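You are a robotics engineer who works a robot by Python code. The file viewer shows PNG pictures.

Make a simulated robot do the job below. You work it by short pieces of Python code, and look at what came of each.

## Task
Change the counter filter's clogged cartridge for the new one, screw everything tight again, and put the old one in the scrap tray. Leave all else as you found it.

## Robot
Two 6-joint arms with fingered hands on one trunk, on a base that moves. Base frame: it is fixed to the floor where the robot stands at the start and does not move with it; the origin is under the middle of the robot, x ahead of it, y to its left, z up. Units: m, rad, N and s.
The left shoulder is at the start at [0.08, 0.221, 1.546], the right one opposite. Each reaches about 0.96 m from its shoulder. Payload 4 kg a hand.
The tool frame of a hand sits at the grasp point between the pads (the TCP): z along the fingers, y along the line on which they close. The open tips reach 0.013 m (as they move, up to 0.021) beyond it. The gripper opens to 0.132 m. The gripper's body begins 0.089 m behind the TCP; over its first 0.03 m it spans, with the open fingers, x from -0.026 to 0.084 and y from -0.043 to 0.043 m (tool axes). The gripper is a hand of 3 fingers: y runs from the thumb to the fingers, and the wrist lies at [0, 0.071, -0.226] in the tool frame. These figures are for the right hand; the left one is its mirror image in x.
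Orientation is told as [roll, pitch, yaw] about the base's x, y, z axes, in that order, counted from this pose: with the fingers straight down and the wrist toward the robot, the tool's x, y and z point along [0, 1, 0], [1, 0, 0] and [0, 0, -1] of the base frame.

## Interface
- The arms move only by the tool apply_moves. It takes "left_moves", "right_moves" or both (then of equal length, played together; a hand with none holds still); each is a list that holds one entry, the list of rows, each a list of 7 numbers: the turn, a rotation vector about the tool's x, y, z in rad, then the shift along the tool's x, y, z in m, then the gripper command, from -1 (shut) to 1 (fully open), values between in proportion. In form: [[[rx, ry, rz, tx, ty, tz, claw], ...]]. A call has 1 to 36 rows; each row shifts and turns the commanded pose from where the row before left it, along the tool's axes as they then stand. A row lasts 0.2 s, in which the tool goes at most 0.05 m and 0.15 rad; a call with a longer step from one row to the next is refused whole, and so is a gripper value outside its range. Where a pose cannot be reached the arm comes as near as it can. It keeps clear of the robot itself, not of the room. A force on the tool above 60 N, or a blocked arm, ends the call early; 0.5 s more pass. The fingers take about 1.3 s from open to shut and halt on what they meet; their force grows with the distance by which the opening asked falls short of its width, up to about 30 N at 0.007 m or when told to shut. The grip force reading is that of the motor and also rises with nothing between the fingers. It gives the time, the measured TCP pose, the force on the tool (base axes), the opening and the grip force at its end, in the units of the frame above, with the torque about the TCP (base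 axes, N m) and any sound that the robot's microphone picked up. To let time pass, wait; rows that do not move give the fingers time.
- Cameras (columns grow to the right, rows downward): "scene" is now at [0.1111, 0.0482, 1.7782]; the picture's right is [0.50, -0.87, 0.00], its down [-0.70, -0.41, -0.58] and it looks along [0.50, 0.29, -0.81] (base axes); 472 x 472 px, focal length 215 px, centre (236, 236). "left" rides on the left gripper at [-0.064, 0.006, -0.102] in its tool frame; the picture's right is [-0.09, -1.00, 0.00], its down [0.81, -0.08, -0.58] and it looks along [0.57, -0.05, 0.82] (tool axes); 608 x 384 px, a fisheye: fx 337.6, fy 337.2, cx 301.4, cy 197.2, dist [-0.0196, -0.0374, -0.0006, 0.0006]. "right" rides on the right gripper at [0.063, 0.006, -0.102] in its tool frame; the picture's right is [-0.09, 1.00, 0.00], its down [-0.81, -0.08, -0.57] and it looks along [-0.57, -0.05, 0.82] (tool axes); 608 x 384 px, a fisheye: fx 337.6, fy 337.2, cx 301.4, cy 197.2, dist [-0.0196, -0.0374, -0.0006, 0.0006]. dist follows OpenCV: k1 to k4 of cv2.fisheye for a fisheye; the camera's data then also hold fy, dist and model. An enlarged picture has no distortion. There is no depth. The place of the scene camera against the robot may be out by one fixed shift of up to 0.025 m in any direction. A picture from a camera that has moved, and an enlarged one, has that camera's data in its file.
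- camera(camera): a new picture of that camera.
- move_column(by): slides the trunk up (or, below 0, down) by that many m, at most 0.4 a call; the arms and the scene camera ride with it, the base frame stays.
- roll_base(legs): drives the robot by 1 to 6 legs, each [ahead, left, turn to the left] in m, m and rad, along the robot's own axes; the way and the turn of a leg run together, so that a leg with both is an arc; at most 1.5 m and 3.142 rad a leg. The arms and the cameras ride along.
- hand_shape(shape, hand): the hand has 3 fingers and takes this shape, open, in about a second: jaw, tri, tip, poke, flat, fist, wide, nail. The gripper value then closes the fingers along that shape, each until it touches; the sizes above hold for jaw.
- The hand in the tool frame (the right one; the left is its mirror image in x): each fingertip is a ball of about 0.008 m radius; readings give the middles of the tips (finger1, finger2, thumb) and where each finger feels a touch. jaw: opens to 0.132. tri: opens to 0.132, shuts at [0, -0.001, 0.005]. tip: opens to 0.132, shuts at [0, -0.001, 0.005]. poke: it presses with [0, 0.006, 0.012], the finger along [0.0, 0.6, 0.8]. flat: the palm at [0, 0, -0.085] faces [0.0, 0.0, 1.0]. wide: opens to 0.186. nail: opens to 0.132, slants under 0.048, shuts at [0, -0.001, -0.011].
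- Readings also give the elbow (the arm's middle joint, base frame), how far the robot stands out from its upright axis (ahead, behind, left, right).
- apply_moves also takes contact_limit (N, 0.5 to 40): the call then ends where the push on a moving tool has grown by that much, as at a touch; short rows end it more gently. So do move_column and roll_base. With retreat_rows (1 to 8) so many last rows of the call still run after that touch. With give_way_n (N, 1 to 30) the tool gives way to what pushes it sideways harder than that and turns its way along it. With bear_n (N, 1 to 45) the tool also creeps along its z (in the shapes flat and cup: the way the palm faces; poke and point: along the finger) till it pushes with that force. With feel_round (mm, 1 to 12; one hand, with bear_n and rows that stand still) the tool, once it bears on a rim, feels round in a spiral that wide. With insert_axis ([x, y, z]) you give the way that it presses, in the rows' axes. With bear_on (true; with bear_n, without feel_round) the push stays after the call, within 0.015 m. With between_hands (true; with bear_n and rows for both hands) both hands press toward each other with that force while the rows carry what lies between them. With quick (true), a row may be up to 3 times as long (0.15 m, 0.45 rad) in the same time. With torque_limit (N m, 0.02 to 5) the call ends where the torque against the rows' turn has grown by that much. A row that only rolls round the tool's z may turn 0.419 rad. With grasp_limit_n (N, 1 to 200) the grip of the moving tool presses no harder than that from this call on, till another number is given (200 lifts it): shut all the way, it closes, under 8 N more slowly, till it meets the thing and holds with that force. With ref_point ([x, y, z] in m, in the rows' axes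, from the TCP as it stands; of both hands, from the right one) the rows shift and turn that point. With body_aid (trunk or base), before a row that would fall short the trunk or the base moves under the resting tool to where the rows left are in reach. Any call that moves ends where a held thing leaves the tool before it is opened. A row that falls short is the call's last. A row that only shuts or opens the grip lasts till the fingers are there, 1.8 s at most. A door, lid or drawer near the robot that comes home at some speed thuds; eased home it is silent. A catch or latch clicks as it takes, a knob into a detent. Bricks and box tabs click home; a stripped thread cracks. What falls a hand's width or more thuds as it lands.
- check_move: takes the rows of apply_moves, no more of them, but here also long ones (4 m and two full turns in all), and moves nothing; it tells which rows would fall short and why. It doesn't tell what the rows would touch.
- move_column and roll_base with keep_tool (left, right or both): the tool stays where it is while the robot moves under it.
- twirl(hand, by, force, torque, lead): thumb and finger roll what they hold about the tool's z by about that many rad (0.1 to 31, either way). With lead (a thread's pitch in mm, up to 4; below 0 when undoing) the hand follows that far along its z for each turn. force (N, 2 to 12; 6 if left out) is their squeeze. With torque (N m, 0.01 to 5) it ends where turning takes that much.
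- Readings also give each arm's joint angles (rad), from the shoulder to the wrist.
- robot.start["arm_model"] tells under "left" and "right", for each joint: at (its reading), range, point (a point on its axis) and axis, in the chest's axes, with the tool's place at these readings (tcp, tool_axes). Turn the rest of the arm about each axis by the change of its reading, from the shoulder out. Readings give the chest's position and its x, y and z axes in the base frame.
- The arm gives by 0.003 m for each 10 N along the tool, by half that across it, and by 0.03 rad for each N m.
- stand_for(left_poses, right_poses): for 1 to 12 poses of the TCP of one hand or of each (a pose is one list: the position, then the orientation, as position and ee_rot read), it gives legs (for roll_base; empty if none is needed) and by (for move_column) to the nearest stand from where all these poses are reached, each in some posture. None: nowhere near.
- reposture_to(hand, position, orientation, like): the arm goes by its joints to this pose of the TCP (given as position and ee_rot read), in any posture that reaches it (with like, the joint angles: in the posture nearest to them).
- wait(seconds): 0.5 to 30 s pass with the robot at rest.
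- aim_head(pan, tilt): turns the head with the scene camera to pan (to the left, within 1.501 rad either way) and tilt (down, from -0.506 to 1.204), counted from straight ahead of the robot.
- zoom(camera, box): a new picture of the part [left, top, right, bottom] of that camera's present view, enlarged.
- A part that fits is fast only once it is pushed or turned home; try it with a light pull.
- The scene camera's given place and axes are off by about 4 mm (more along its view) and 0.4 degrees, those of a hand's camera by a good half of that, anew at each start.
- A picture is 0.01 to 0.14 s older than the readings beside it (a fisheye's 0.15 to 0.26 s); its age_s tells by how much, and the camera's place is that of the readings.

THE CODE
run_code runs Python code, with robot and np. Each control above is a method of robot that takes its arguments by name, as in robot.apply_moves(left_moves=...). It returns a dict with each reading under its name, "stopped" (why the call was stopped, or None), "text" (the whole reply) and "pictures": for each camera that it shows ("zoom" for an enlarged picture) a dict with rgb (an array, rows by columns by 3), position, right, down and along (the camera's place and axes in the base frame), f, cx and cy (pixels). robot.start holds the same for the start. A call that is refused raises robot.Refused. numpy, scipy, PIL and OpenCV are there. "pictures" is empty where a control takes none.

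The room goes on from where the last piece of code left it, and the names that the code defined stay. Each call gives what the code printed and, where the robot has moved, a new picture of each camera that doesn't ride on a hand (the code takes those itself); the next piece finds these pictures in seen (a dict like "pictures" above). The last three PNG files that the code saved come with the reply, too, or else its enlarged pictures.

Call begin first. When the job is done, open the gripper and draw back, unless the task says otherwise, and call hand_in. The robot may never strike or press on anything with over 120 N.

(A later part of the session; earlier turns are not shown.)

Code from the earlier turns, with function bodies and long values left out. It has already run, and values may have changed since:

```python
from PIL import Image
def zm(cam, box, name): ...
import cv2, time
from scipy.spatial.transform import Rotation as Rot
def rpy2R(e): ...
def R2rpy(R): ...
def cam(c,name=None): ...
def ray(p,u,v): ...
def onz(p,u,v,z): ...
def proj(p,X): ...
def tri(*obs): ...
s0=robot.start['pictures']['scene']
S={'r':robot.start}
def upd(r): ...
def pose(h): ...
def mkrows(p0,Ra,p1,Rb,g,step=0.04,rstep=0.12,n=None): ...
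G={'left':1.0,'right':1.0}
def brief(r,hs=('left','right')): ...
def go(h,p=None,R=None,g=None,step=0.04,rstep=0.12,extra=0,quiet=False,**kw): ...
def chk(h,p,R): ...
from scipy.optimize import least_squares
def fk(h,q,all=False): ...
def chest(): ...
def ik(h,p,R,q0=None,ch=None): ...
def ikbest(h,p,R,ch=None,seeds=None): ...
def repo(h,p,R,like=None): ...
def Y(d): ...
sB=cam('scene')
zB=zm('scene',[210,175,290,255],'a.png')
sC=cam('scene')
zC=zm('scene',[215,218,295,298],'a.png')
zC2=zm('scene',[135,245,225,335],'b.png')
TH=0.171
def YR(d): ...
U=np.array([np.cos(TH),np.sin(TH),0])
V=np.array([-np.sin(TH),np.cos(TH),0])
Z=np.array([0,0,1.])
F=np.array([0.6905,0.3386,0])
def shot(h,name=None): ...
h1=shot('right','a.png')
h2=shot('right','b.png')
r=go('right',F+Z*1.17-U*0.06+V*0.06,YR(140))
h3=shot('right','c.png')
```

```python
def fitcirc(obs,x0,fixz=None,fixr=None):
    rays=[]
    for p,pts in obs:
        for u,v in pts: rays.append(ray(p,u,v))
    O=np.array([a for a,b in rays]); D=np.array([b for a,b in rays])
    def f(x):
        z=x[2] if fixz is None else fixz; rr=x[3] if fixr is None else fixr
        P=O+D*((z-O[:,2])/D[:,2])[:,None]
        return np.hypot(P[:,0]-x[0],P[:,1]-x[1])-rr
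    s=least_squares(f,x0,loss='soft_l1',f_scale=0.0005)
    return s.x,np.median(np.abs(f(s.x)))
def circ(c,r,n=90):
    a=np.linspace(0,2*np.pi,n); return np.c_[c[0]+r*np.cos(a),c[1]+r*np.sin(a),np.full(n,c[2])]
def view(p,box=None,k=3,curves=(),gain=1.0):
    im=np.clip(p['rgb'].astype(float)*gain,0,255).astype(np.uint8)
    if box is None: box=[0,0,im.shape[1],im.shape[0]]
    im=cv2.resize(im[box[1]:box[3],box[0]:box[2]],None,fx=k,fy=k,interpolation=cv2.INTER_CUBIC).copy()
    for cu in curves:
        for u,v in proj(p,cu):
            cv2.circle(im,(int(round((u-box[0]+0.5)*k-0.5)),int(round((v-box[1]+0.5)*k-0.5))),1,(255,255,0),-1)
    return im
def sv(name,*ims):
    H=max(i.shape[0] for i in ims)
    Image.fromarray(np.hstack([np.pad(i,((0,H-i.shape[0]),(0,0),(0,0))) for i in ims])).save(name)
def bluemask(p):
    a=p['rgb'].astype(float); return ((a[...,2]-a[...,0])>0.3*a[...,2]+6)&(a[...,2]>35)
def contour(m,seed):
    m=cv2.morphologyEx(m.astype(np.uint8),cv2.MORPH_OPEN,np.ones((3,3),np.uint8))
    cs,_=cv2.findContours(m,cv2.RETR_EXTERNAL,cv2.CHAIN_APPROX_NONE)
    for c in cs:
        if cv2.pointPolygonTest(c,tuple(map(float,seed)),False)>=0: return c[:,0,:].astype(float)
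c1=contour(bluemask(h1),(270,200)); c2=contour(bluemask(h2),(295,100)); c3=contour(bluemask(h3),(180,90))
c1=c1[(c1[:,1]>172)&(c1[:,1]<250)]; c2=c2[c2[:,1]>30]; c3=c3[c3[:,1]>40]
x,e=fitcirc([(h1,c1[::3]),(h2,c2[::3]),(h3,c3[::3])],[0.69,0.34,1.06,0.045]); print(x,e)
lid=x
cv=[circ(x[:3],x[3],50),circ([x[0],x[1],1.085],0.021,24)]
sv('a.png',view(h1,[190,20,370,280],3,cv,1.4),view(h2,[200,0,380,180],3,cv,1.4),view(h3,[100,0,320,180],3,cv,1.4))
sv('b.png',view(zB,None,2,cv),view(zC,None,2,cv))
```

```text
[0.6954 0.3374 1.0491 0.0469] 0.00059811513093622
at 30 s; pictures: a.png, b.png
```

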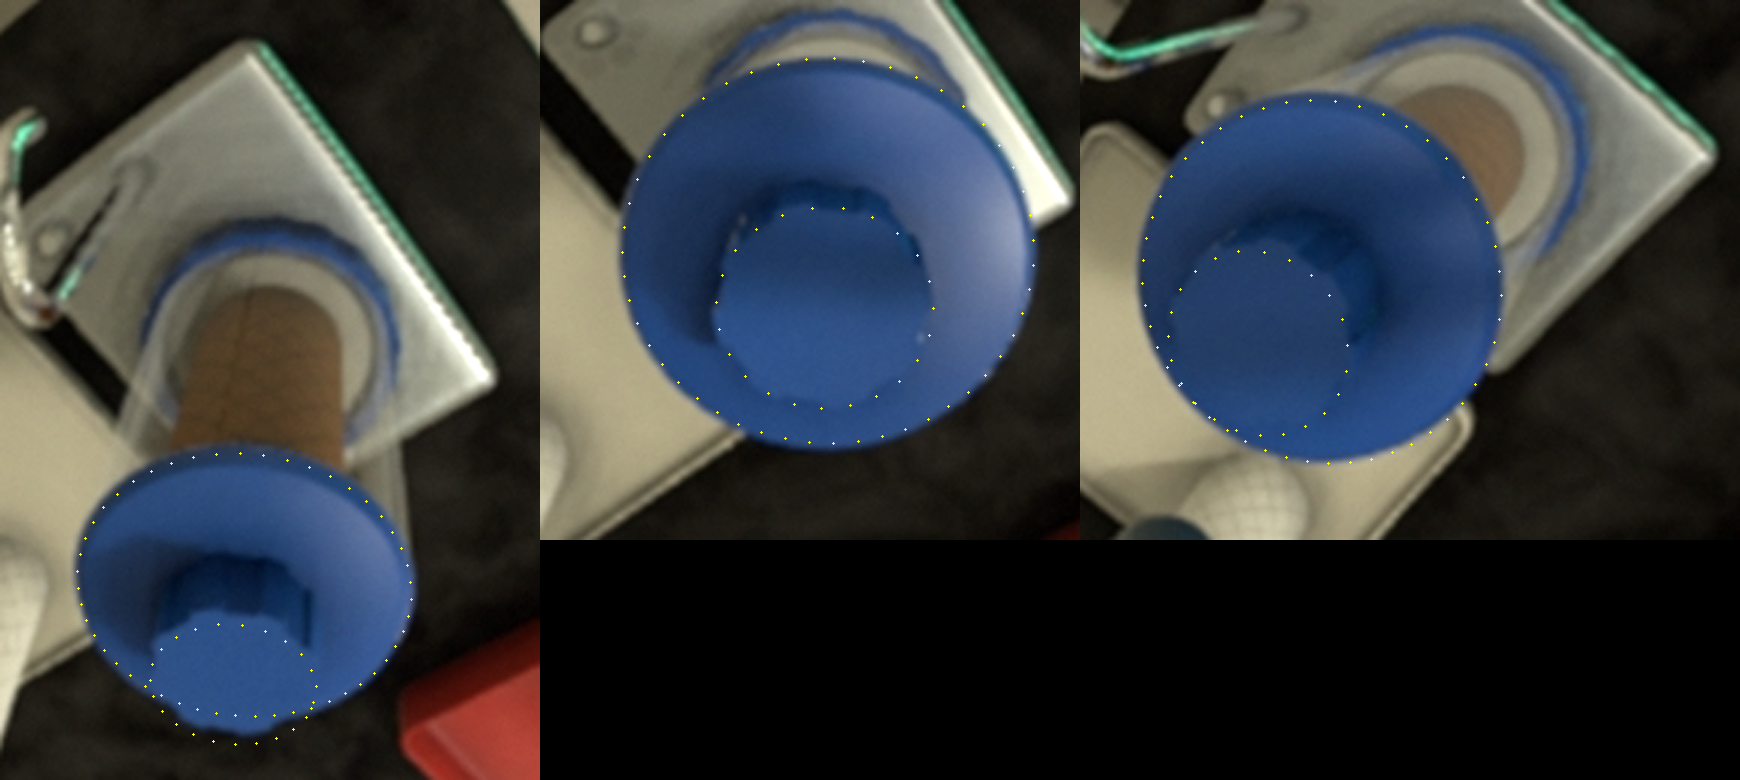

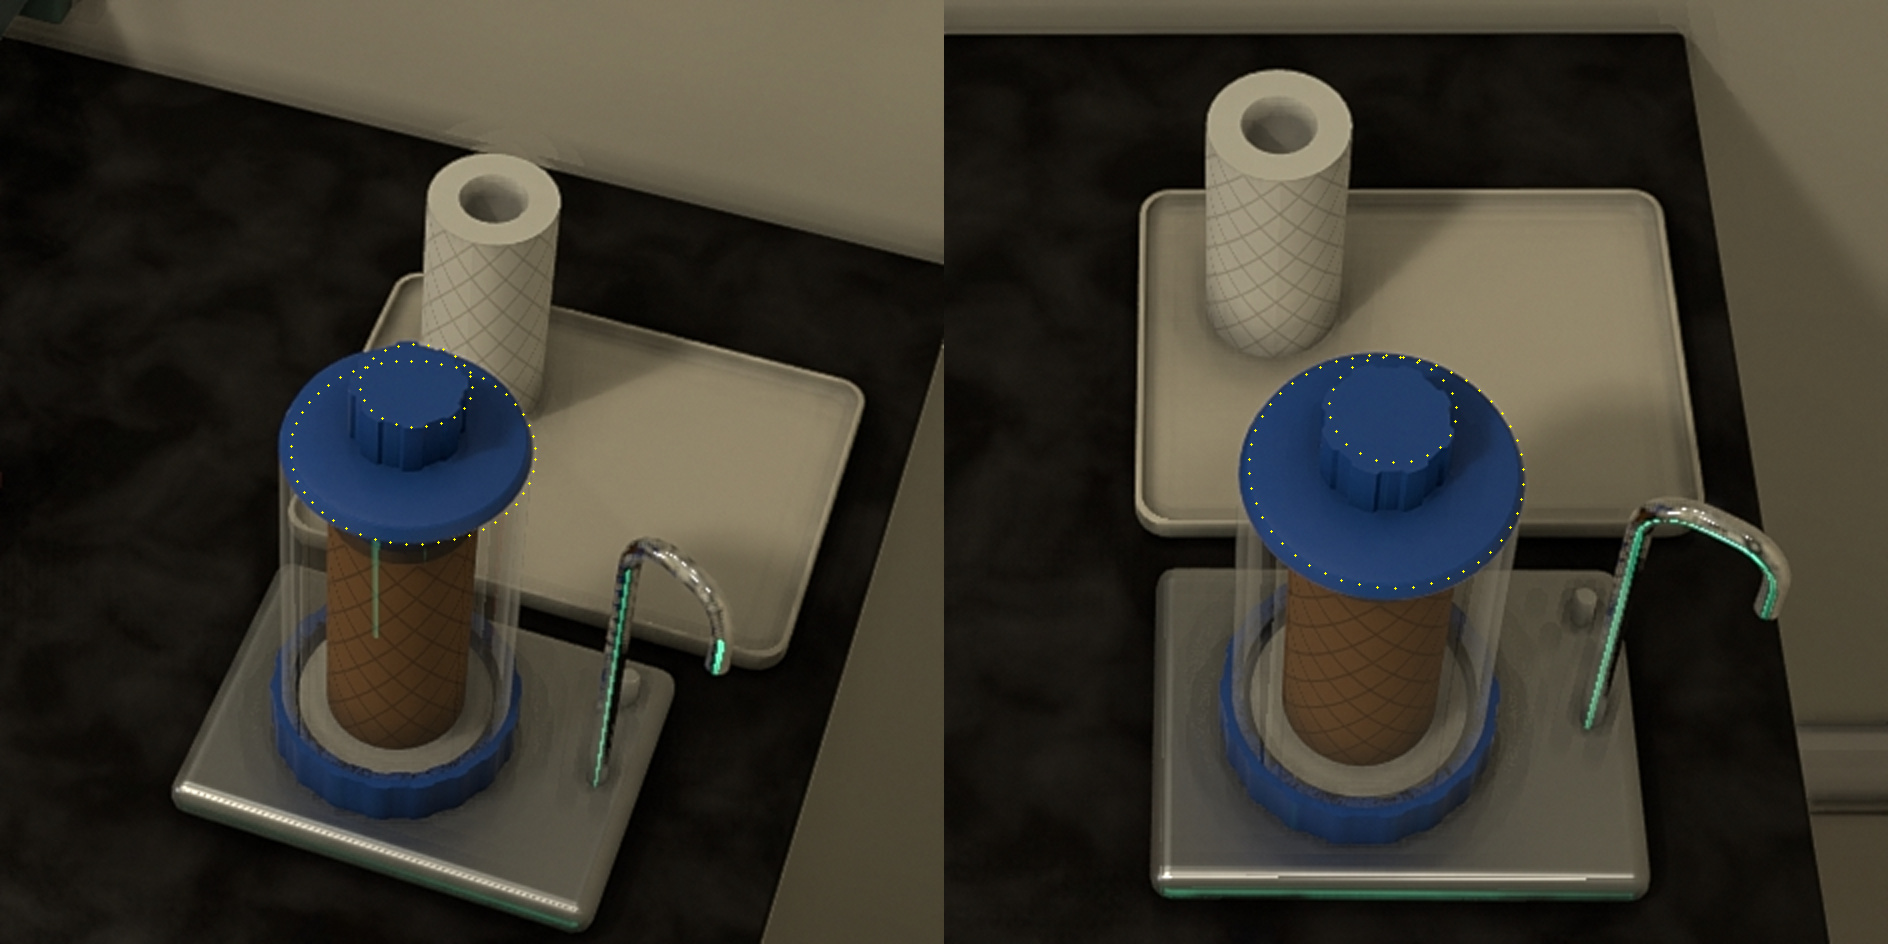

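```python
def px(box,k,u,v,off=0): return box[0]+((u-off)+0.5)/k-0.5, box[1]+(v+0.5)/k-0.5
b1=[190,20,370,280]; b2=[200,0,380,180]; b3=[100,0,320,180]
def UV(X): X=np.array(X); return np.array([(X-F)@U,(X-F)@V,X[2]])
F=np.array([0.695,0.338,0])
X,e=tri((h1,*px(b1,3,490,377)),(h2,*px(b2,3,1068,197,540)),(h3,*px(b3,3,1710,152,1080))); print('plate FL',X,UV(X),e)
X,e=tri((h1,*px(b1,3,52,240)),(h2,*px(b2,3,594,33,540)),(h3,*px(b3,3,1220,104,1080))); print('peg',X,UV(X),e)
X,e=tri((h1,167,268),(h2,162,200)); print('new top',X,UV(X),e)
X,e=tri((h1,62,177),(h2,53,121),(h3,42,160)); print('counter BR',X,UV(X),e)
X,e=tri((h1,397,217),(h2,423,155),(h3,386,134)); print('red FR',X,UV(X),e)
X,e=tri((h1,324,258),(h2,341,203),(h3,311,198)); print('red BR',X,UV(X),e)
X,e=tri((h1,378,320),(h2,399,285),(h3,395,272)); print('red BL',X,UV(X),e)
X,e=tri((h1,158,90),(h2,167,8),(h3,107,42)); print('white FR',X,UV(X),e)
X,e=tri((h1,95,158),(h2,90,92),(h3,63,127)); print('white BR',X,UV(X),e)
for n,(u,v) in dict(FL=(106,437),FR=(350,439),BL=(108,287),BR=(338,287),spout=(323,363)).items(): print(n,UV(onz(zC,u,v,0.872)))
for n,(u,v) in dict(FL=(98,258),FR=(381,258),BL=(99,97),BR=(358,97)).items(): print('white',n,UV(onz(zC,u,v,0.862)))
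for n,(u,v) in dict(FL=(84,232),FR=(342,233),BL=(119,84),BR=(356,84)).items(): print('red',n,UV(onz(zC2,u,v,0.885)))
print(UV(onz(zC2,200,368,0.85)))
```

```text
plate FL [0.6183 0.3989 0.8635] [-0.0652  0.0731  0.8635] [0.0006370080681842228, 0.0012320085076147058, 0.0017549506263212988]
peg [0.7551 0.2534 0.882 ] [ 0.0449 -0.0936  0.882 ] [0.0006099154259086469, 0.0016929563306523783, 0.0014181320557016559]
new top [0.8997 0.4034 0.9761] [0.2129 0.0296 0.9761] [0.00030881641435073466, 0.0003088164143506611]
counter BR [1.1018 0.2313 0.8431] [ 0.3827 -0.1743  0.8431] [0.0009818557708694256, 0.0015659160620688434, 0.0009798270871619183]
red FR [0.5971 0.5517 0.857 ] [-0.0601  0.2273  0.857 ] [0.0007759492638294832, 0.0006217170092935507, 0.0009498355107490219]
red BR [0.7364 0.5731 0.868 ] [0.0808 0.2246 0.868 ] [0.0006751340673855483, 0.0007501349020616945, 0.00018920067606616986]
red BL [0.7026 0.7884 0.879 ] [0.0842 0.4426 0.879 ] [0.0004076895046733194, 0.0014191229798063425, 0.0018222517986339506]
white FR [0.8149 0.2116 0.8616] [ 0.0966 -0.145   0.8616] [0.0010121513647418244, 0.0021630695942363243, 0.0013449657732967503]
white BR [0.9785 0.2399 0.8649] [ 0.2627 -0.1449  0.8649] [0.0006873711358822274, 0.0034460799149207614, 0.0029308686457168074]
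FL [-0.0689  0.0788  0.872 ]
FR [-0.07   -0.1061  0.872 ]
BL [0.0616 0.0787 0.872 ]
BR [ 0.0622 -0.1105  0.872 ]
spout [-0.0066 -0.0917  0.872 ]
white FL [0.0955 0.0876 0.862 ]
white FR [ 0.0962 -0.1516  0.862 ]
white BL [0.2702 0.0894 0.862 ]
white BR [ 0.2709 -0.1517  0.862 ]
red FL [-0.0624  0.4435  0.885 ]
red FR [-0.0627  0.2244  0.885 ]
red BL [0.0843 0.4474 0.885 ]
red BR [0.085  0.2271 0.885 ]
[-0.1646  0.3341  0.85  ]
at 30 s; pictures: none, as the robot has not moved
```

```python
def W(u,v,z): return F+U*u+V*v+Z*z
c,C=chest(); ch2=(c+U*0.06,C)
def marg(h,P,R,ch=None,seed=None):
    seeds=[seed] if seed is not None else [[0,0.3,0,1.5,0,-1.5,-2.2 if h=='right' else -2.2]]
    b=ikbest(h,P,R,ch,seeds); return None if b is None else round(b[2],2)
for nm,P in dict(knob=W(0,0,1.07),high=W(0,0,1.27),nut=W(0,0,1.01),park=W(0.16,-0.08,1.06),parkhi=W(0.16,-0.08,1.27),new=W(0.213,0.03,0.955),newhi=W(0.213,0.03,1.17),red=W(0.01,0.33,0.95),park2=W(0.16,0.19,1.06),park3=W(-0.11,-0.08,0.87)).items():
    print(nm,[(yw,marg('right',P,YR(yw),ch2)) for yw in (90,100,120,140,160,180,190)])
print(S['r']['stands out'])
```

```text
knob [(90, None), (100, 0.03), (120, 0.23), (140, 0.43), (160, 0.6), (180, 0.24), (190, 0.05)]
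high [(90, None), (100, None), (120, None), (140, 0.0), (160, 0.12), (180, 0.1), (190, None)]
nut [(90, 0.07), (100, 0.16), (120, 0.36), (140, 0.56), (160, 0.69), (180, 0.29), (190, 0.07)]
park [(90, 0.33), (100, 0.4), (120, 0.57), (140, 0.74), (160, 0.45), (180, 0.02), (190, None)]
parkhi [(90, None), (100, 0.01), (120, 0.16), (140, 0.3), (160, 0.27), (180, None), (190, None)]
new [(90, None), (100, None), (120, None), (140, None), (160, None), (180, None), (190, None)]
newhi [(90, None), (100, None), (120, 0.48), (140, 0.61), (160, 0.56), (180, 0.18), (190, None)]
red [(90, None), (100, None), (120, None), (140, None), (160, None), (180, None), (190, None)]
park2 [(90, None), (100, None), (120, None), (140, None), (160, None), (180, 0.53), (190, 0.38)]
park3 [(90, 0.35), (100, 0.45), (120, 0.66), (140, 0.9), (160, 0.82), (180, 0.29), (190, None)]
[0.602, 0.29, 0.561, 0.318]
at 30 s; pictures: none, as the robot has not moved
```

```python
for dz in (-0.1,-0.18):
  ch3=(c+U*0.06+Z*dz,C); print('dz',dz)
  for nm,P in dict(new=W(0.213,0.03,0.955),newhi=W(0.213,0.03,1.14),red=W(0.01,0.33,0.95),cart=W(0,0,0.99),carthi=W(0,0,1.16)).items():
    print(' R',nm,[(yw,marg('right',P,YR(yw),ch3)) for yw in (120,140,160,180,200)])
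    print(' L',nm,[(yw,marg('left',P,YR(-yw),ch3)) for yw in (120,140,160,180,200)])
```

```text
dz -0.1
 R new [(120, None), (140, 0.18), (160, 0.6), (180, 0.27), (200, None)]
 L new [(120, None), (140, None), (160, None), (180, 0.41), (200, None)]
 R newhi [(120, 0.34), (140, 0.47), (160, 0.49), (180, 0.14), (200, None)]
 L newhi [(120, 0.38), (140, 0.51), (160, 0.61), (180, 0.25), (200, None)]
 R red [(120, None), (140, None), (160, 0.39), (180, 0.69), (200, 0.5)]
 L red [(120, 0.51), (140, 0.55), (160, 0.16), (180, None), (200, None)]
 R cart [(120, 0.19), (140, 0.38), (160, 0.55), (180, 0.23), (200, None)]
 L cart [(120, 0.13), (140, 0.32), (160, 0.51), (180, 0.47), (200, 0.1)]
 R carthi [(120, None), (140, 0.02), (160, 0.14), (180, 0.11), (200, None)]
 L carthi [(120, None), (140, 0.01), (160, 0.15), (180, 0.25), (200, 0.03)]
dz -0.18
 R new [(120, 0.45), (140, 0.69), (160, 0.6), (180, 0.2), (200, None)]
 L new [(120, None), (140, 0.34), (160, 0.67), (180, 0.33), (200, None)]
 R newhi [(120, 0.22), (140, 0.34), (160, 0.43), (180, 0.11), (200, None)]
 L newhi [(120, 0.28), (140, 0.39), (160, 0.49), (180, 0.21), (200, None)]
 R red [(120, None), (140, 0.43), (160, 0.55), (180, 0.7), (200, 0.4)]
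 L red [(120, 0.32), (140, 0.45), (160, 0.12), (180, None), (200, None)]
 R cart [(120, 0.03), (140, 0.21), (160, 0.36), (180, 0.17), (200, None)]
 L cart [(120, None), (140, 0.16), (160, 0.33), (180, 0.38), (200, 0.06)]
 R carthi [(120, None), (140, None), (160, None), (180, 0.01), (200, None)]
 L carthi [(120, None), (140, None), (160, 0.0), (180, 0.08), (200, None)]
at 30 s; pictures: none, as the robot has not moved
```

```python
r=upd(robot.roll_base(legs=[[0.06,0,0]])); brief(r); print(r['robot x, y, heading'])
def frame(az,el,roll):
    # tool z heads along azimuth az (robot frame), el below the horizontal; roll 0: tool x up
    a=np.radians(az)+TH; e=np.radians(el)
    z=np.array([np.cos(a)*np.cos(e),np.sin(a)*np.cos(e),-np.sin(e)])
    x=np.array([np.cos(a)*np.sin(e),np.sin(a)*np.sin(e),np.cos(e)])
    y=np.cross(z,x); R=np.c_[x,y,z]
    return R@Rot.from_rotvec([0,0,np.radians(roll)]).as_matrix()
for az in (-30,-55):
  for el in (35,50):
    out=[]
    for roll in (0,45,90,135,180,-135,-90,-45):
        b=ikbest('left',W(-0.05,0.063,0.873),frame(az,el,roll),seeds=[[0,0.3,0,1.3,0,-1.0,a] for a in (-2,0,2)])
        out.append((roll,None if b is None else round(b[2],2)))
    print(az,el,out)
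```

```text
left p [0.396, 0.8399, 1.1546] rot [-0.002, -0.001, -1.922] F [-1.3, -0.2, -0.3] T [-0.01, -0.02, 0.0] w 0.1321 ff 0.1
right p [0.6765, 0.3969, 1.1696] rot [-0.001, 0.004, 2.617] F [-0.1, 0.3, 0.6] T [0.0, 0.01, -0.01] w 0.132 ff 0.0
[0.1597, 0.3114, 0.176]
-30 35 [(0, 1.07), (45, 0.63), (90, None), (135, 0.72), (180, 1.05), (-135, 1.02), (-90, 1.02), (-45, 1.06)]
-30 50 [(0, 1.03), (45, 1.04), (90, 0.0), (135, 1.05), (180, 0.96), (-135, 0.74), (-90, 0.67), (-45, 0.77)]
-55 35 [(0, 1.02), (45, 0.73), (90, 0.67), (135, 0.62), (180, 0.59), (-135, 0.7), (-90, 0.96), (-45, 1.05)]
-55 50 [(0, 1.04), (45, 0.83), (90, 1.0), (135, 0.78), (180, 0.56), (-135, 0.52), (-90, 0.68), (-45, 1.03)]
at 32 s; pictures: scene
```

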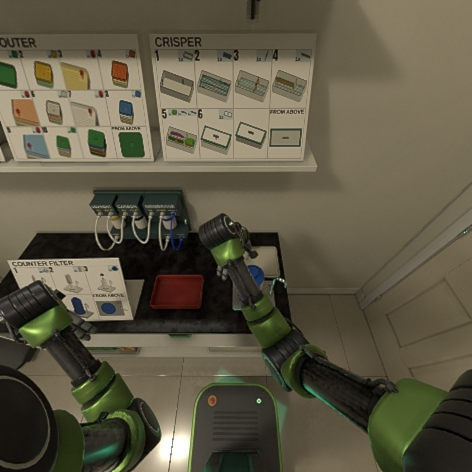

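```python
def jpath(h,q1,n=30):
    q0=np.array(S['r'][h+'_joint angles']); c,C=chest(); out=[]
    for s in np.linspace(0,1,n+1):
        p,R=fk(h,q0+(q1-q0)*s); out.append((c+C@p,C@R))
    return out
def pathrows(h,path):
    p0,Ra=pose(h); rows=[]
    for p,R in path:
        rows+=mkrows(p0,Ra,p,R,G[h],0.04,0.13); p0,Ra=p,R
    return rows
def runrows(h,rows,quiet=False,**kw):
    for i in range(0,len(rows),36):
        r=upd(robot.apply_moves(**{h+'_moves':[rows[i:i+36]]},**kw))
        if r['stopped'] or 'out of reach' in r['text']: break
    if not quiet: brief(r,(h,))
    return r
RL=frame(-35,40,0)
b=ikbest('left',W(-0.19,0.19,1.0),RL,seeds=[[0,0.3,0,1.3,0,-1.0,a] for a in (-2,0,2)]); print(b,S['r']['left_joint angles'])
pa=jpath('left',b[0],20)
for p,R in pa[::2]: print(UV(p),R[:,2])
```

```text
(array([-0.5517, -0.7182,  0.    ,  2.0157,  2.0425,  0.7439,  2.4869]), 9.368751657806723e-15, 0.4337015627969908) [0.75, -0.113, 0.0, 2.34, -0.19, -1.55, -2.909]
[-0.2121  0.5438  1.1584] [ 0.0018  0.0037 -1.    ]
[-0.0964  0.4568  1.1616] [ 0.5049 -0.1666 -0.8469]
[-0.0212  0.3636  1.21  ] [ 0.84   -0.3489 -0.4155]
[0.0077 0.3043 1.2771] [ 0.9359 -0.3324  0.1164]
[0.0069 0.2954 1.3208] [ 0.8809 -0.039   0.4716]
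[-0.0044  0.3159  1.3094] [0.8093 0.3737 0.4532]
[-0.0218  0.3267  1.2427] [0.773  0.6281 0.0892]
[-0.0521  0.3034  1.1517] [ 0.7372  0.5558 -0.384 ]
[-0.0974  0.2537  1.0739] [ 0.6791  0.2236 -0.6991]
[-0.1473  0.2064  1.0266] [ 0.6455 -0.1411 -0.7506]
[-0.1901  0.19    1.    ] [ 0.6931 -0.3262 -0.6428]
at 32 s; pictures: none, as the robot has not moved
```

```python
def ikall(h,p,R,ch=None):
    out=[]
    for q5,q6 in ((0,-1.0),(0,1.0),(2,-1),(-2,-1),(2,1),(-2,1)):
      for a in (-2,0,2):
        q,e,m=ik(h,p,R,[0.2,0.2,0,1.4,q5,q6,a],ch)
        if e<1e-3 and not any(np.allclose(q,o[0],atol=0.02) for o in out): out.append((q,round(m,2)))
    return out
for roll in (0,-45,-90,180):
  for P in (W(-0.05,0.063,0.873),W(-0.15,0.14,0.98)):
    print(roll,UV(P)); 
    for o in ikall('left',P,frame(-40,40,roll)): print('   ',o)
```

```text
0 [-0.05   0.063  0.873]
    (array([-0.6231, -0.1184,  0.    ,  1.2263, -1.3084, -0.6614, -0.3887]), 1.03)
    (array([-0.6233, -0.1183,  0.    ,  1.2264,  1.8333,  0.6614,  2.7529]), 0.25)
0 [-0.15  0.14  0.98]
    (array([-0.5915, -0.5587,  0.    ,  1.8892, -1.0544, -0.7191, -0.7308]), 0.59)
    (array([-0.5917, -0.5586,  0.    ,  1.8894,  2.0873,  0.7192,  2.4108]), 0.59)
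-45 [-0.05   0.063  0.873]
    (array([-0.5656, -0.0842,  0.    ,  1.3194, -0.541 , -0.9146, -0.4426]), 1.07)
    (array([-0.5655, -0.0841,  0.    ,  1.3194,  2.6006,  0.9146,  2.6989]), 0.26)
-45 [-0.15  0.14  0.98]
    (array([-0.502 , -0.4964,  0.    ,  1.9719, -0.4471, -1.0973, -0.6422]), 0.59)
    (array([-0.5018, -0.4963,  0.    ,  1.972 ,  2.6945,  1.0972,  2.4992]), 0.17)
-90 [-0.05   0.063  0.873]
    (array([-0.4247, -0.0401,  0.    ,  1.3233,  0.0555, -1.1178, -0.2973]), 0.89)
-90 [-0.15  0.14  0.98]
    (array([-0.2892, -0.4291,  0.    ,  1.9774,  0.0729, -1.3909, -0.4201]), 0.59)
180 [-0.05   0.063  0.873]
    (array([-0.1757,  0.0003,  0.    ,  1.0998,  1.176 , -1.1744,  0.1632]), 0.83)
    (array([-0.1755,  0.0006,  0.    ,  1.0992, -1.9657,  1.1743, -2.9786]), 0.02)
180 [-0.15  0.14  0.98]
    (array([ 0.0929, -0.3924,  0.    ,  1.7918,  1.0554, -1.5356,  0.3208]), 0.47)
    (array([ 0.0931, -0.3922,  0.    ,  1.7915, -2.0863,  1.5356, -2.8209]), 0.18)
at 32 s; pictures: none, as the robot has not moved
```

```python
RL=frame(-40,40,0)
q,e,m=ik('left',W(-0.16,0.17,1.0),RL,[-0.59,-0.56,0,1.89,-1.05,-0.72,-0.73]); print(q,e,m)
pa=jpath('left',q,20)
for p,R in pa[::2]: print(UV(p),R[:,2],UV(p+R@[-0.064,0,-0.102]))
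rows=pathrows('left',pa[1:]); print(len(rows))
print(robot.check_move(left_moves=[rows[:36]])['text'])
```

```text
[-0.4447 -0.6361  0.      1.9854 -0.9705 -0.6076 -0.8796] 5.767913302818411e-09 0.5158044610578728
[-0.2121  0.5438  1.1584] [ 0.0018  0.0037 -1.    ] [-0.2679  0.5753  1.2604]
[-0.1823  0.5154  1.1352] [ 0.0709  0.0121 -0.9974] [-0.2469  0.5438  1.2329]
[-0.1564  0.4852  1.1134] [ 0.1443  0.0278 -0.9891] [-0.2293  0.5108  1.2057]
[-0.1346  0.453   1.0931] [ 0.2237  0.0439 -0.9737] [-0.2155  0.4769  1.1791]
[-0.1174  0.4183  1.0748] [ 0.309   0.0524 -0.9496] [-0.2057  0.4425  1.153 ]
[-0.1054  0.381   1.0585] [ 0.3983  0.0448 -0.9161] [-0.2001  0.408   1.1277]
[-0.0994  0.3408  1.0441] [ 0.4867  0.0137 -0.8735] [-0.199   0.3736  1.1033]
[-0.1008  0.2982  1.0314] [ 0.5666 -0.0458 -0.8227] [-0.2029  0.3397  1.0799]
[-0.1107  0.2543  1.0201] [ 0.6287 -0.1352 -0.7658] [-0.2125  0.3065  1.0576]
[-0.1303  0.2107  1.0097] [ 0.6632 -0.2511 -0.7051] [-0.2285  0.2751  1.0364]
[-0.1601  0.17    1.    ] [ 0.662  -0.3854 -0.6428] [-0.2514  0.2466  1.0166]
20
every row is in reach
left fingertips at the last pose, as now bent (base frame): [[0.471, 0.417, 0.987], [0.484, 0.409, 1.005], [0.552, 0.542, 0.997]]
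at 32 s; pictures: scene
```

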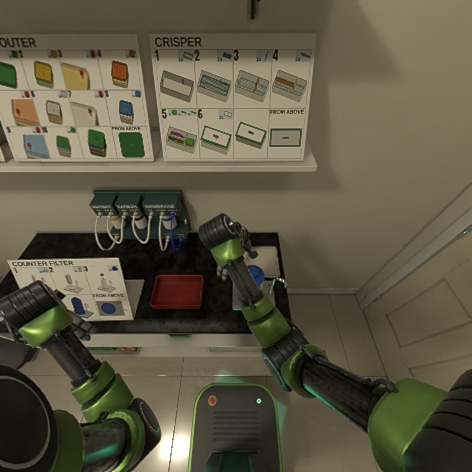

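```python
sD=seen['scene']
print('card bottom right',UV(onz(sD,131,320,0.845)), 'top right',UV(tri((sD,120,258),(s0,146,171))[0]))
r=runrows('left',rows); print(r['left_joint angles'])
l1=shot('left'); sv('a.png',view(l1,None,2))
```

```text
card bottom right [-0.114   0.5277  0.845 ] top right [0.0266 0.5081 1.1251]
left p [0.5111, 0.4783, 0.9984] rot [0.875, -0.002, -2.096] F [0.3, -0.8, -0.5] T [0.0, 0.0, 0.0] w 0.1321 ff 0.0
  > left joints allow a turn about the tool's z of: [0.349, -5.236]
[-0.468, -0.641, 0.0, 1.991, -0.99, -0.628, -0.85]
at 38 s; pictures: scene, a.png
```

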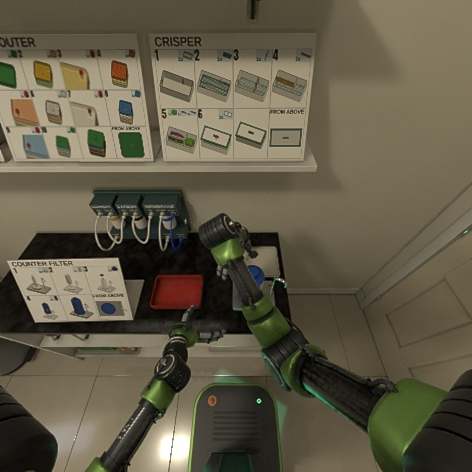

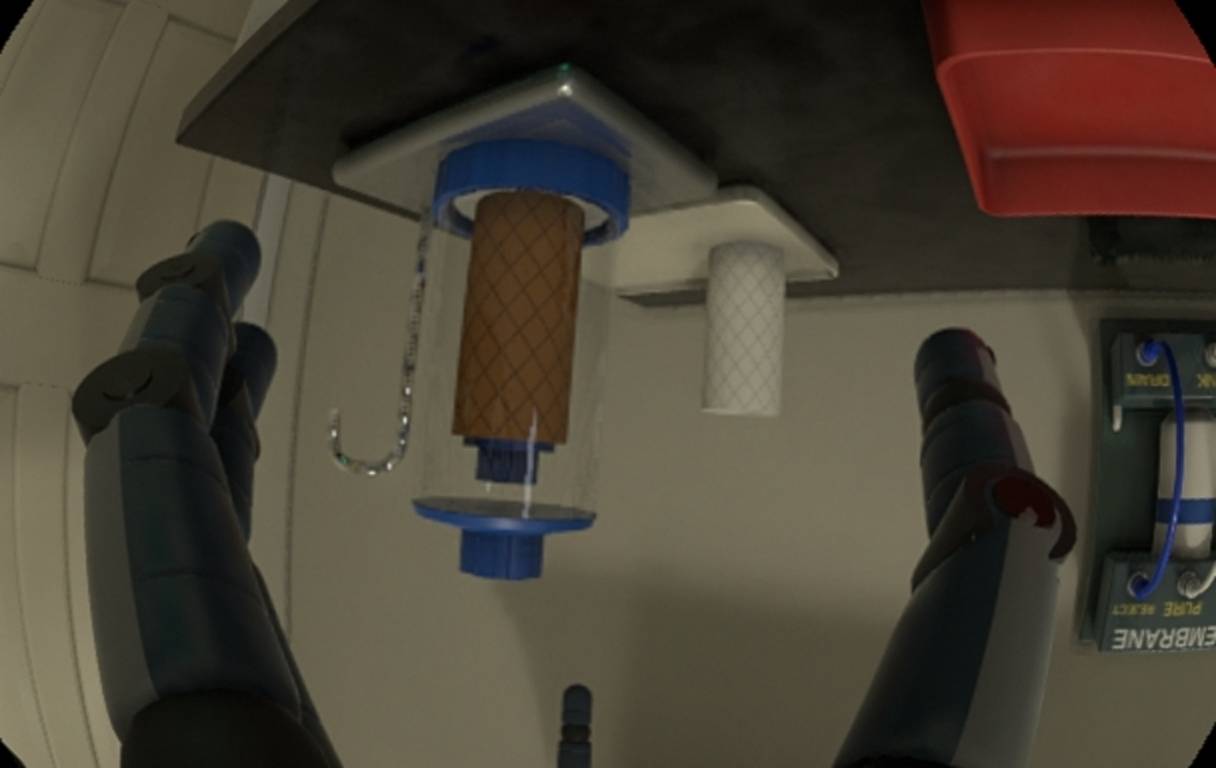

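```python
def ortho(p,ctr,w=0.08,z0=0.84,z1=1.12,res=0.00033,gain=1.5,grid=True):
    ctr=np.array([ctr[0],ctr[1],0.]); d=ctr-np.array(p['position']); d[2]=0; d/=np.linalg.norm(d)
    e=np.array([d[1],-d[0],0])
    s=np.arange(-w,w,res); zz=np.arange(z1,z0,-res)
    SS,ZZ=np.meshgrid(s,zz); P=ctr+SS[...,None]*e+ZZ[...,None]*Z
    uv=proj(p,P.reshape(-1,3)).reshape(*SS.shape,2).astype(np.float32)
    im=cv2.remap(p['rgb'],uv[...,0],uv[...,1],cv2.INTER_CUBIC)
    im=np.clip(im.astype(float)*gain,0,255).astype(np.uint8).copy()
    if grid:
        for z in np.arange(np.ceil(z0*100),np.floor(z1*100)+1)/100:
            y=int(round((z1-z)/res)); cv2.line(im,(0,y),(12,y),(255,255,0),1); cv2.putText(im,'%.2f'%z,(14,y+4),0,0.35,(255,255,0),1)
            for x in np.arange(-np.floor(w*100),np.floor(w*100)+1)/100:
                cv2.circle(im,(int(round((x+w)/res)),y),1 if abs(x)>1e-6 else 2,(255,255,0) if abs(x)>1e-6 else (255,0,0),-1)
    return im
def zoomat(h,X,half=70):
    p=cam(h); u,v=proj(p,X)[0]; H,Wd=p['rgb'].shape[:2]
    u=float(np.clip(u,half,Wd-half)); v=float(np.clip(v,half,H-half))
    return robot.zoom(camera=h,box=[int(u-half),int(v-half),int(u+half),int(v+half)])['pictures']['zoom']
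z1=zoomat('left',W(0,0,0.965),125); print(z1['rgb'].shape)
z2=zoomat('left',W(0,0,1.035),55)
sv('a.png',ortho(z1,F),ortho(z2,F,0.06,0.98,1.10,0.00016))
```

```text
(608, 608, 3)
at 38 s; pictures: a.png
```

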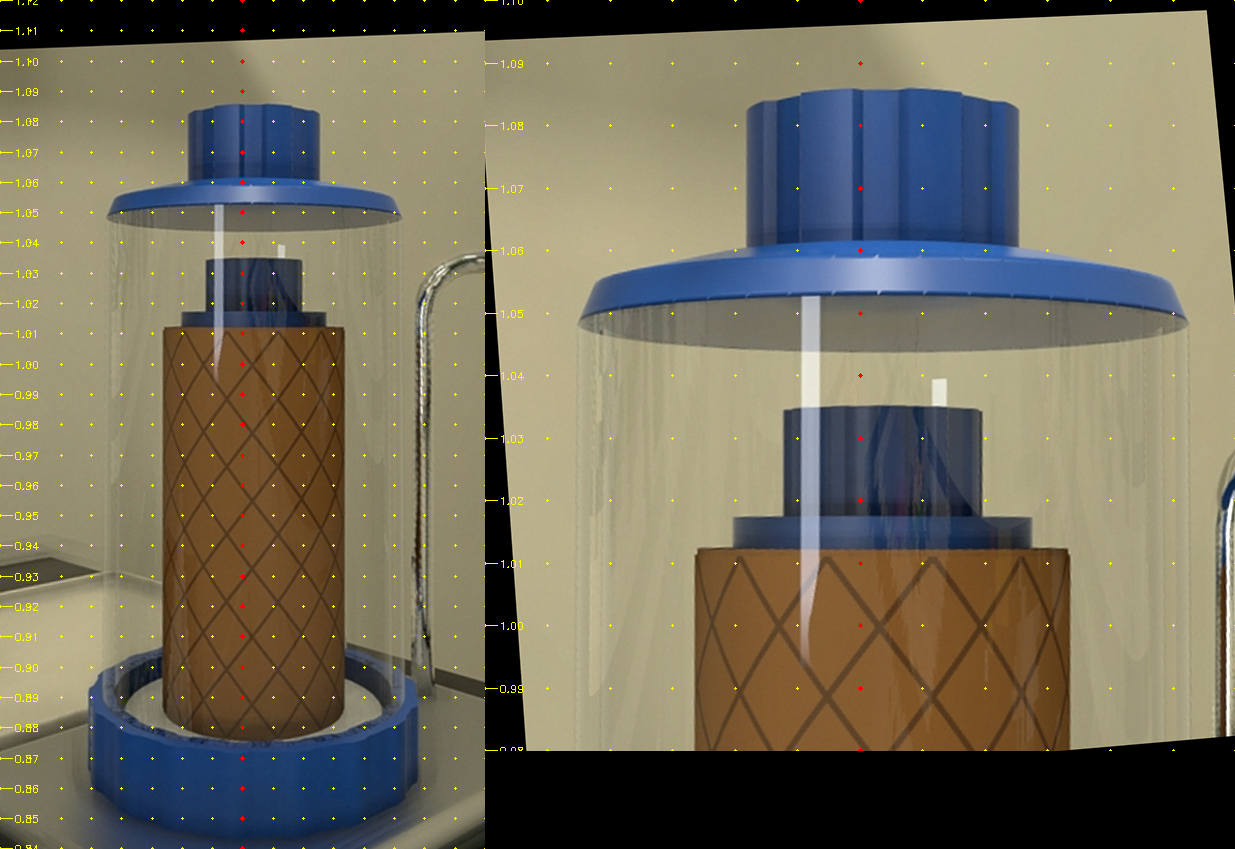

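```python
ref_l=(z1,z2)
hs=[]
for yw,z in ((180,1.14),(145,1.14),(112,1.125)):
    r=go('right',W(0,0,z),YR(yw),g=0.3); print(r['right_fingertips'])
    zz=zoomat('right',W(0,0,1.05),120); upd(robot.wait(seconds=0.5)); zz=zoomat('right',W(0,0,1.05),120); hs.append(zz)
cv=[circ([F[0],F[1],1.049],0.0485,60),circ([F[0],F[1],1.083],0.0218,30)]
sv('a.png',*[view(p,None,1,cv,1.4) for p in hs])
zl=zoomat('left',W(0,0,1.09),80)
sv('b.png',ortho(zl,F,0.08,1.02,1.18,0.00025))
```

```text
right p [0.6956, 0.3379, 1.1413] rot [-0.004, 0.006, -2.974] F [0.2, 1.0, 0.2] T [-0.01, 0.0, 0.01] w 0.0866 ff 0.1
  > right joints allow a turn about the tool's z of: [1.047, -0.175]
[[0.0124, 0.0499, 0.006], [-0.0121, 0.0496, 0.0057], [0.0, -0.0527, 0.0039]]
right p [0.6945, 0.338, 1.1392] rot [0.002, -0.003, 2.704] F [0.4, -0.3, -0.6] T [0.01, -0.04, 0.0] w 0.0867 ff 0.1
  > right joints allow a turn about the tool's z of: [0.524, -0.698]
[[0.0124, 0.0499, 0.006], [-0.0126, 0.0508, 0.0063], [0.0, -0.0527, 0.0039]]
right p [0.6945, 0.3356, 1.1259] rot [0.002, 0.005, 2.124] F [0.6, -0.3, 0.4] T [-0.01, -0.02, -0.02] w 0.0867 ff 0.1
  > right joints allow a turn about the tool's z of: [0.0, -1.396]
[[0.0124, 0.0499, 0.006], [-0.0126, 0.0508, 0.0063], [0.0, -0.0527, 0.0039]]
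at 44 s; pictures: scene, a.png, b.png
```

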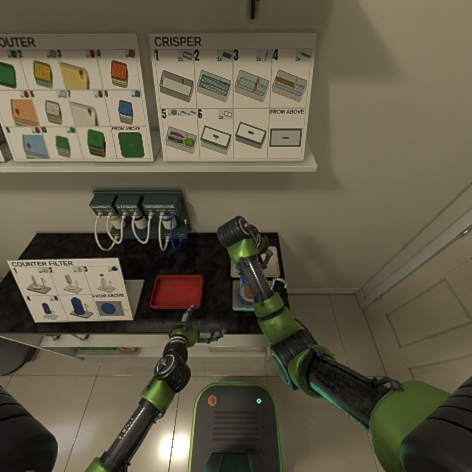

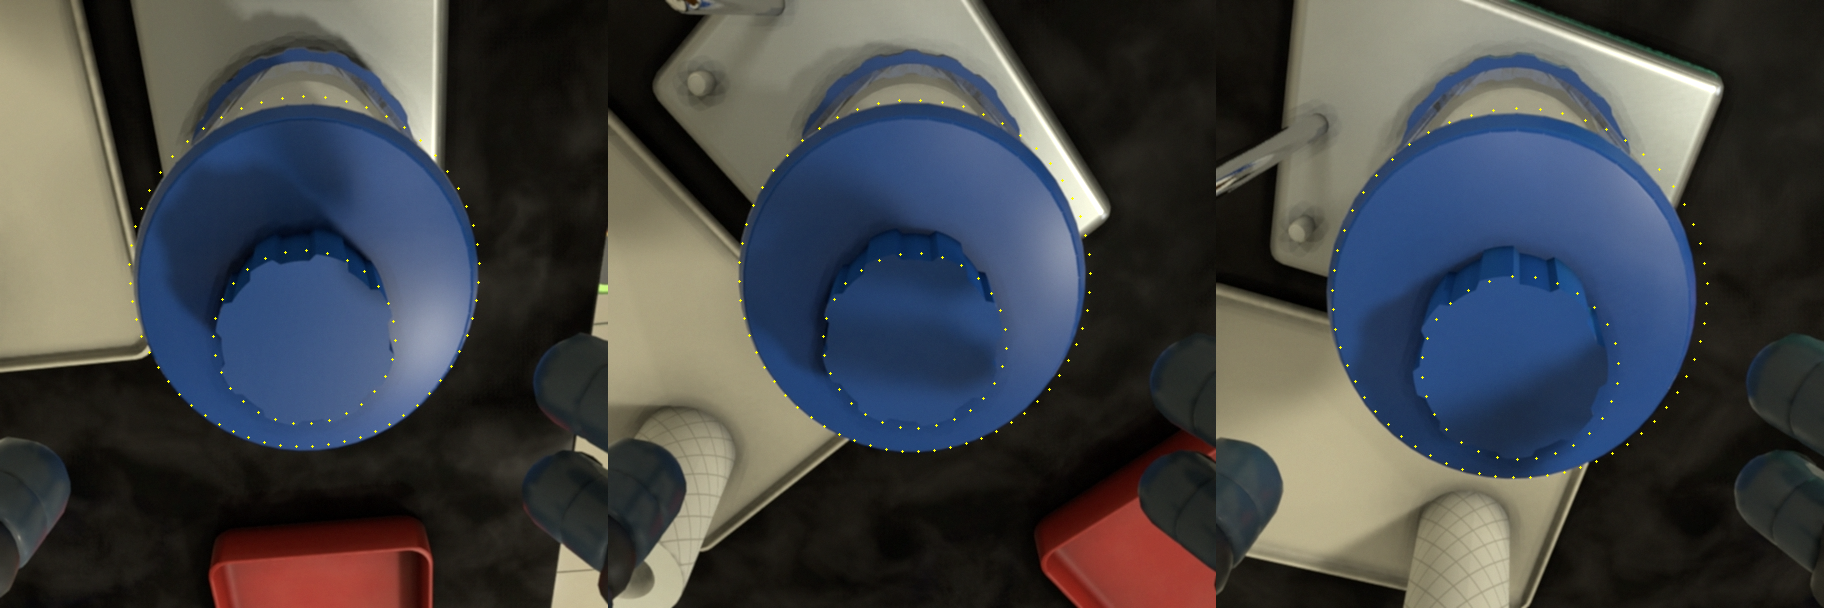

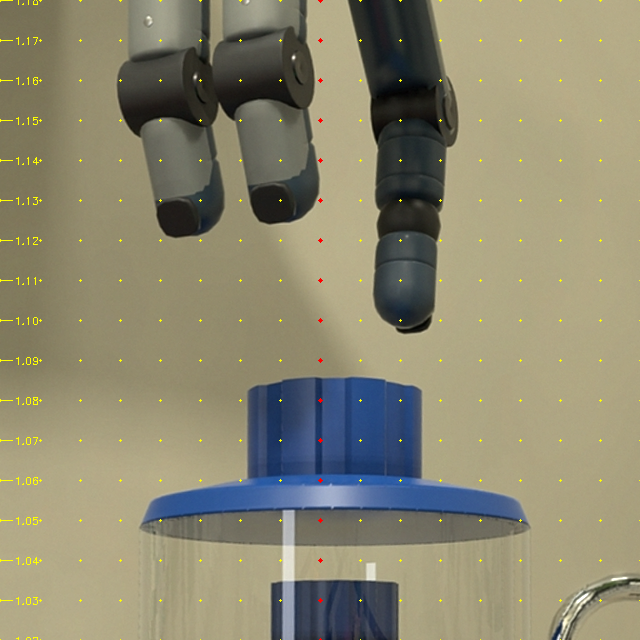

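```python
obs=[]
for p in hs:
    a=p['rgb'].astype(float); m=((a[...,2]-a[...,0])>0.18*a[...,2]+4)&(a[...,2]>30)
    m=cv2.morphologyEx(m.astype(np.uint8),cv2.MORPH_CLOSE,np.ones((3,3),np.uint8))
    u,v=proj(p,W(0,0,1.05))[0]; cc=contour(m,(u,v))
    P=np.array([onz(p,a_,b_,1.049) for a_,b_ in cc]); d=np.hypot(P[:,0]-F[0],P[:,1]-F[1])
    cc=cc[(abs(d-0.048)<0.004)][::4]
    x,e=fitcirc([(p,cc)],[F[0],F[1],1.049,0.048],fixz=1.049); print(len(cc),x,e)
    obs.append((p,cc))
print(fitcirc(obs,[F[0],F[1],1.049,0.048]))
```

```text
245 [0.6943 0.3396 1.0484 0.048 ] 0.0002848905727842674
279 [0.6955 0.3379 1.049  0.0479] 0.00024923692108740764
219 [0.6961 0.3365 1.049  0.0478] 0.00020060913085058474
(array([0.6941, 0.336 , 1.0564, 0.0459]), np.float64(0.0004459215054314694))
at 44 s; pictures: none, as the robot has not moved
```

```python
F=np.array([0.6925,0.336,0])
r=go('right',W(0,0,1.10),YR(112),g=0.1)
r=go('right',W(0,0,1.078),YR(112),step=0.006,contact_limit=6)
def grip(h,g,n=1,quiet=False,**kw):
    G[h]=g
    r=upd(robot.apply_moves(**{h+'_moves':[[[0,0,0,0,0,0,float(g)]]*n]},**kw))
    if not quiet: brief(r,(h,))
    return r
r=grip('right',-1,4,grasp_limit_n=8); print(r['right_fingertips'])
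zl=zoomat('left',W(0,0,1.07),70)
sv('b.png',ortho(zl,F,0.07,1.01,1.14,0.0002),view(cam('right'),None,1,gain=1.4))
```

```text
right p [0.6917, 0.3383, 1.1003] rot [0.003, -0.001, 2.124] F [-0.2, 0.1, 0.8] T [0.01, 0.0, -0.01] w 0.0704 ff 0.1
  > right joints allow a turn about the tool's z of: [0.0, -1.396]
right p [0.695, 0.3354, 1.0785] rot [-0.006, -0.001, 2.132] F [-0.4, -0.2, 1.4] T [0.0, -0.01, 0.02] w 0.0726 ff 0.1
  > right joints allow a turn about the tool's z of: [0.175, -1.396]
right p [0.6936, 0.3354, 1.0776] rot [-0.005, -0.001, 2.133] F [0.1, -0.1, 0.4] T [0.04, -0.01, -0.02] w 0.0377 ff 8.6
  > right_touch: [[0.0093, 0.0209, 0.0048], [-0.0078, 0.021, 0.005], [0.0018, -0.021, 0.0042]]
  > right joints allow a turn about the tool's z of: [0.175, -1.396]
[[0.0115, 0.0266, 0.0053], [-0.012, 0.0257, 0.0055], [-0.0001, -0.0283, 0.0037]]
at 49 s; pictures: scene, b.png
```

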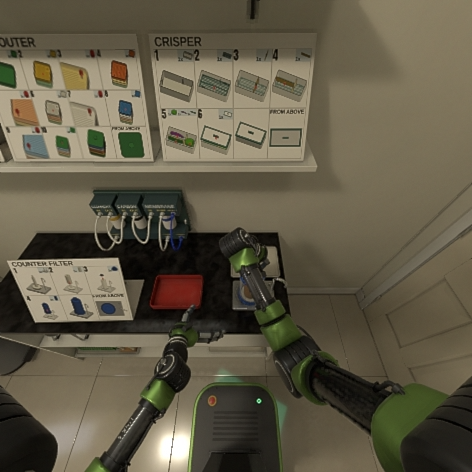

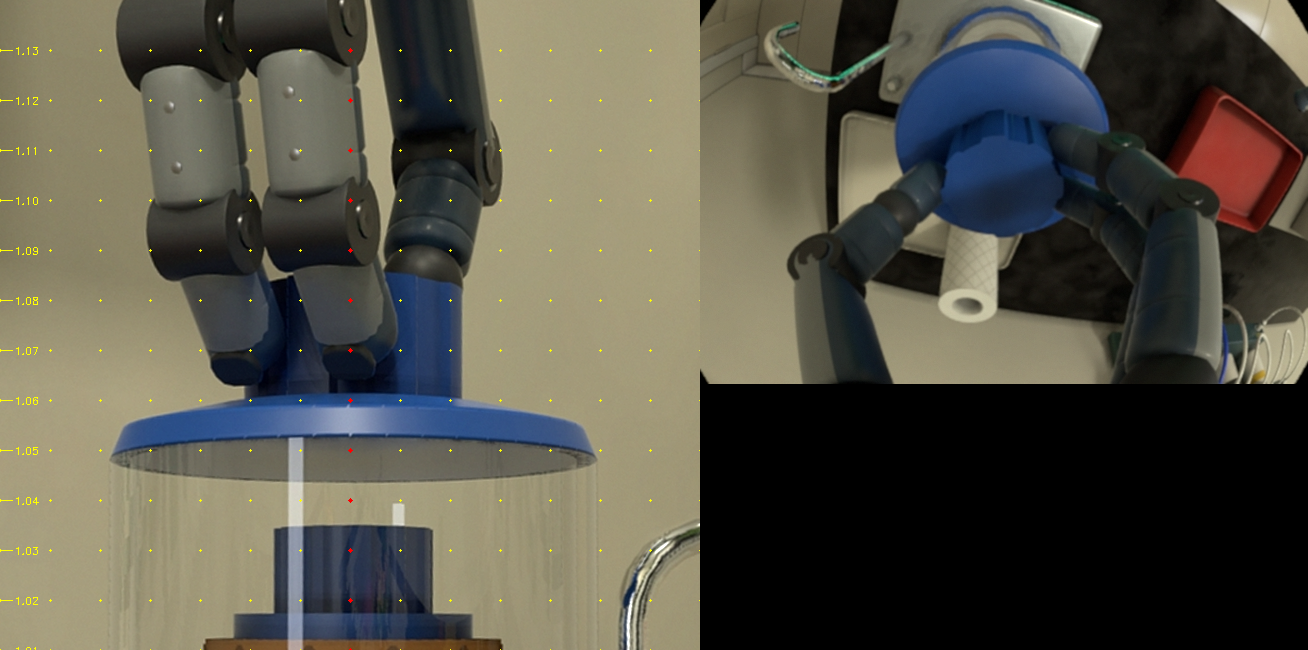

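```python
zb0=zoomat('left',W(0,0,0.88),85)
r=grip('right',-1,3,grasp_limit_n=200); print(r['right_fingertips'])
for i in range(3):
    r=upd(robot.apply_moves(right_moves=[[[0,0,-0.015,0,0,0,-1]]*2+[[0,0,0,0,0,0,-1]]*2],torque_limit=1.0)); brief(r,('right',))
zb1=zoomat('left',W(0,0,0.88),85)
d=np.abs(zb0['rgb'].astype(int)-zb1['rgb'].astype(int)).clip(0,60)*4
sv('a.png',zb0['rgb'][::-1,::-1],zb1['rgb'][::-1,::-1],d.astype(np.uint8)[::-1,::-1])
```

```text
right p [0.6939, 0.335, 1.0771] rot [-0.007, -0.003, 2.133] F [2.2, -0.5, -0.8] T [0.07, 0.05, 0.05] w 0.037 ff 30.4
  > right_touch: [[0.01, 0.0212, 0.0046], [-0.0091, 0.0211, 0.0048], [-0.0004, -0.02, 0.0036]]
  > right joints allow a turn about the tool's z of: [0.175, -1.396]
[[0.0115, 0.0266, 0.0053], [-0.012, 0.0257, 0.0055], [-0.0009, -0.0255, 0.0028]]
right p [0.6939, 0.3351, 1.0771] rot [-0.006, -0.006, 2.151] F [3.3, -1.6, 1.2] T [0.07, 0.04, -0.26] w 0.037 ff 29.9
  > right_touch: [[0.0104, 0.0208, 0.0046], [-0.0092, 0.0214, 0.0059], [0.0005, -0.0203, 0.0028]]
  > right joints allow a turn about the tool's z of: [0.175, -1.222]
right p [0.6959, 0.3349, 1.0772] rot [-0.007, -0.007, 2.174] F [1.2, -1.1, 1.7] T [0.04, 0.02, -0.43] w 0.037 ff 29.5
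  > right_touch: [[0.0093, 0.021, 0.0046], [-0.0094, 0.0213, 0.0049], [0.0005, -0.0197, 0.0037]]
  > right joints allow a turn about the tool's z of: [0.175, -1.222]
right p [0.6959, 0.335, 1.0773] rot [-0.001, -0.008, 2.208] F [0.7, -0.9, 0.4] T [0.05, 0.02, -0.43] w 0.037 ff 29.5
  > right_touch: [[0.0092, 0.0206, 0.0049], [-0.0097, 0.0212, 0.0052], [0.0003, -0.0199, 0.0033]]
  > right joints allow a turn about the tool's z of: [0.349, -1.222]
at 52 s; pictures: scene, a.png
```

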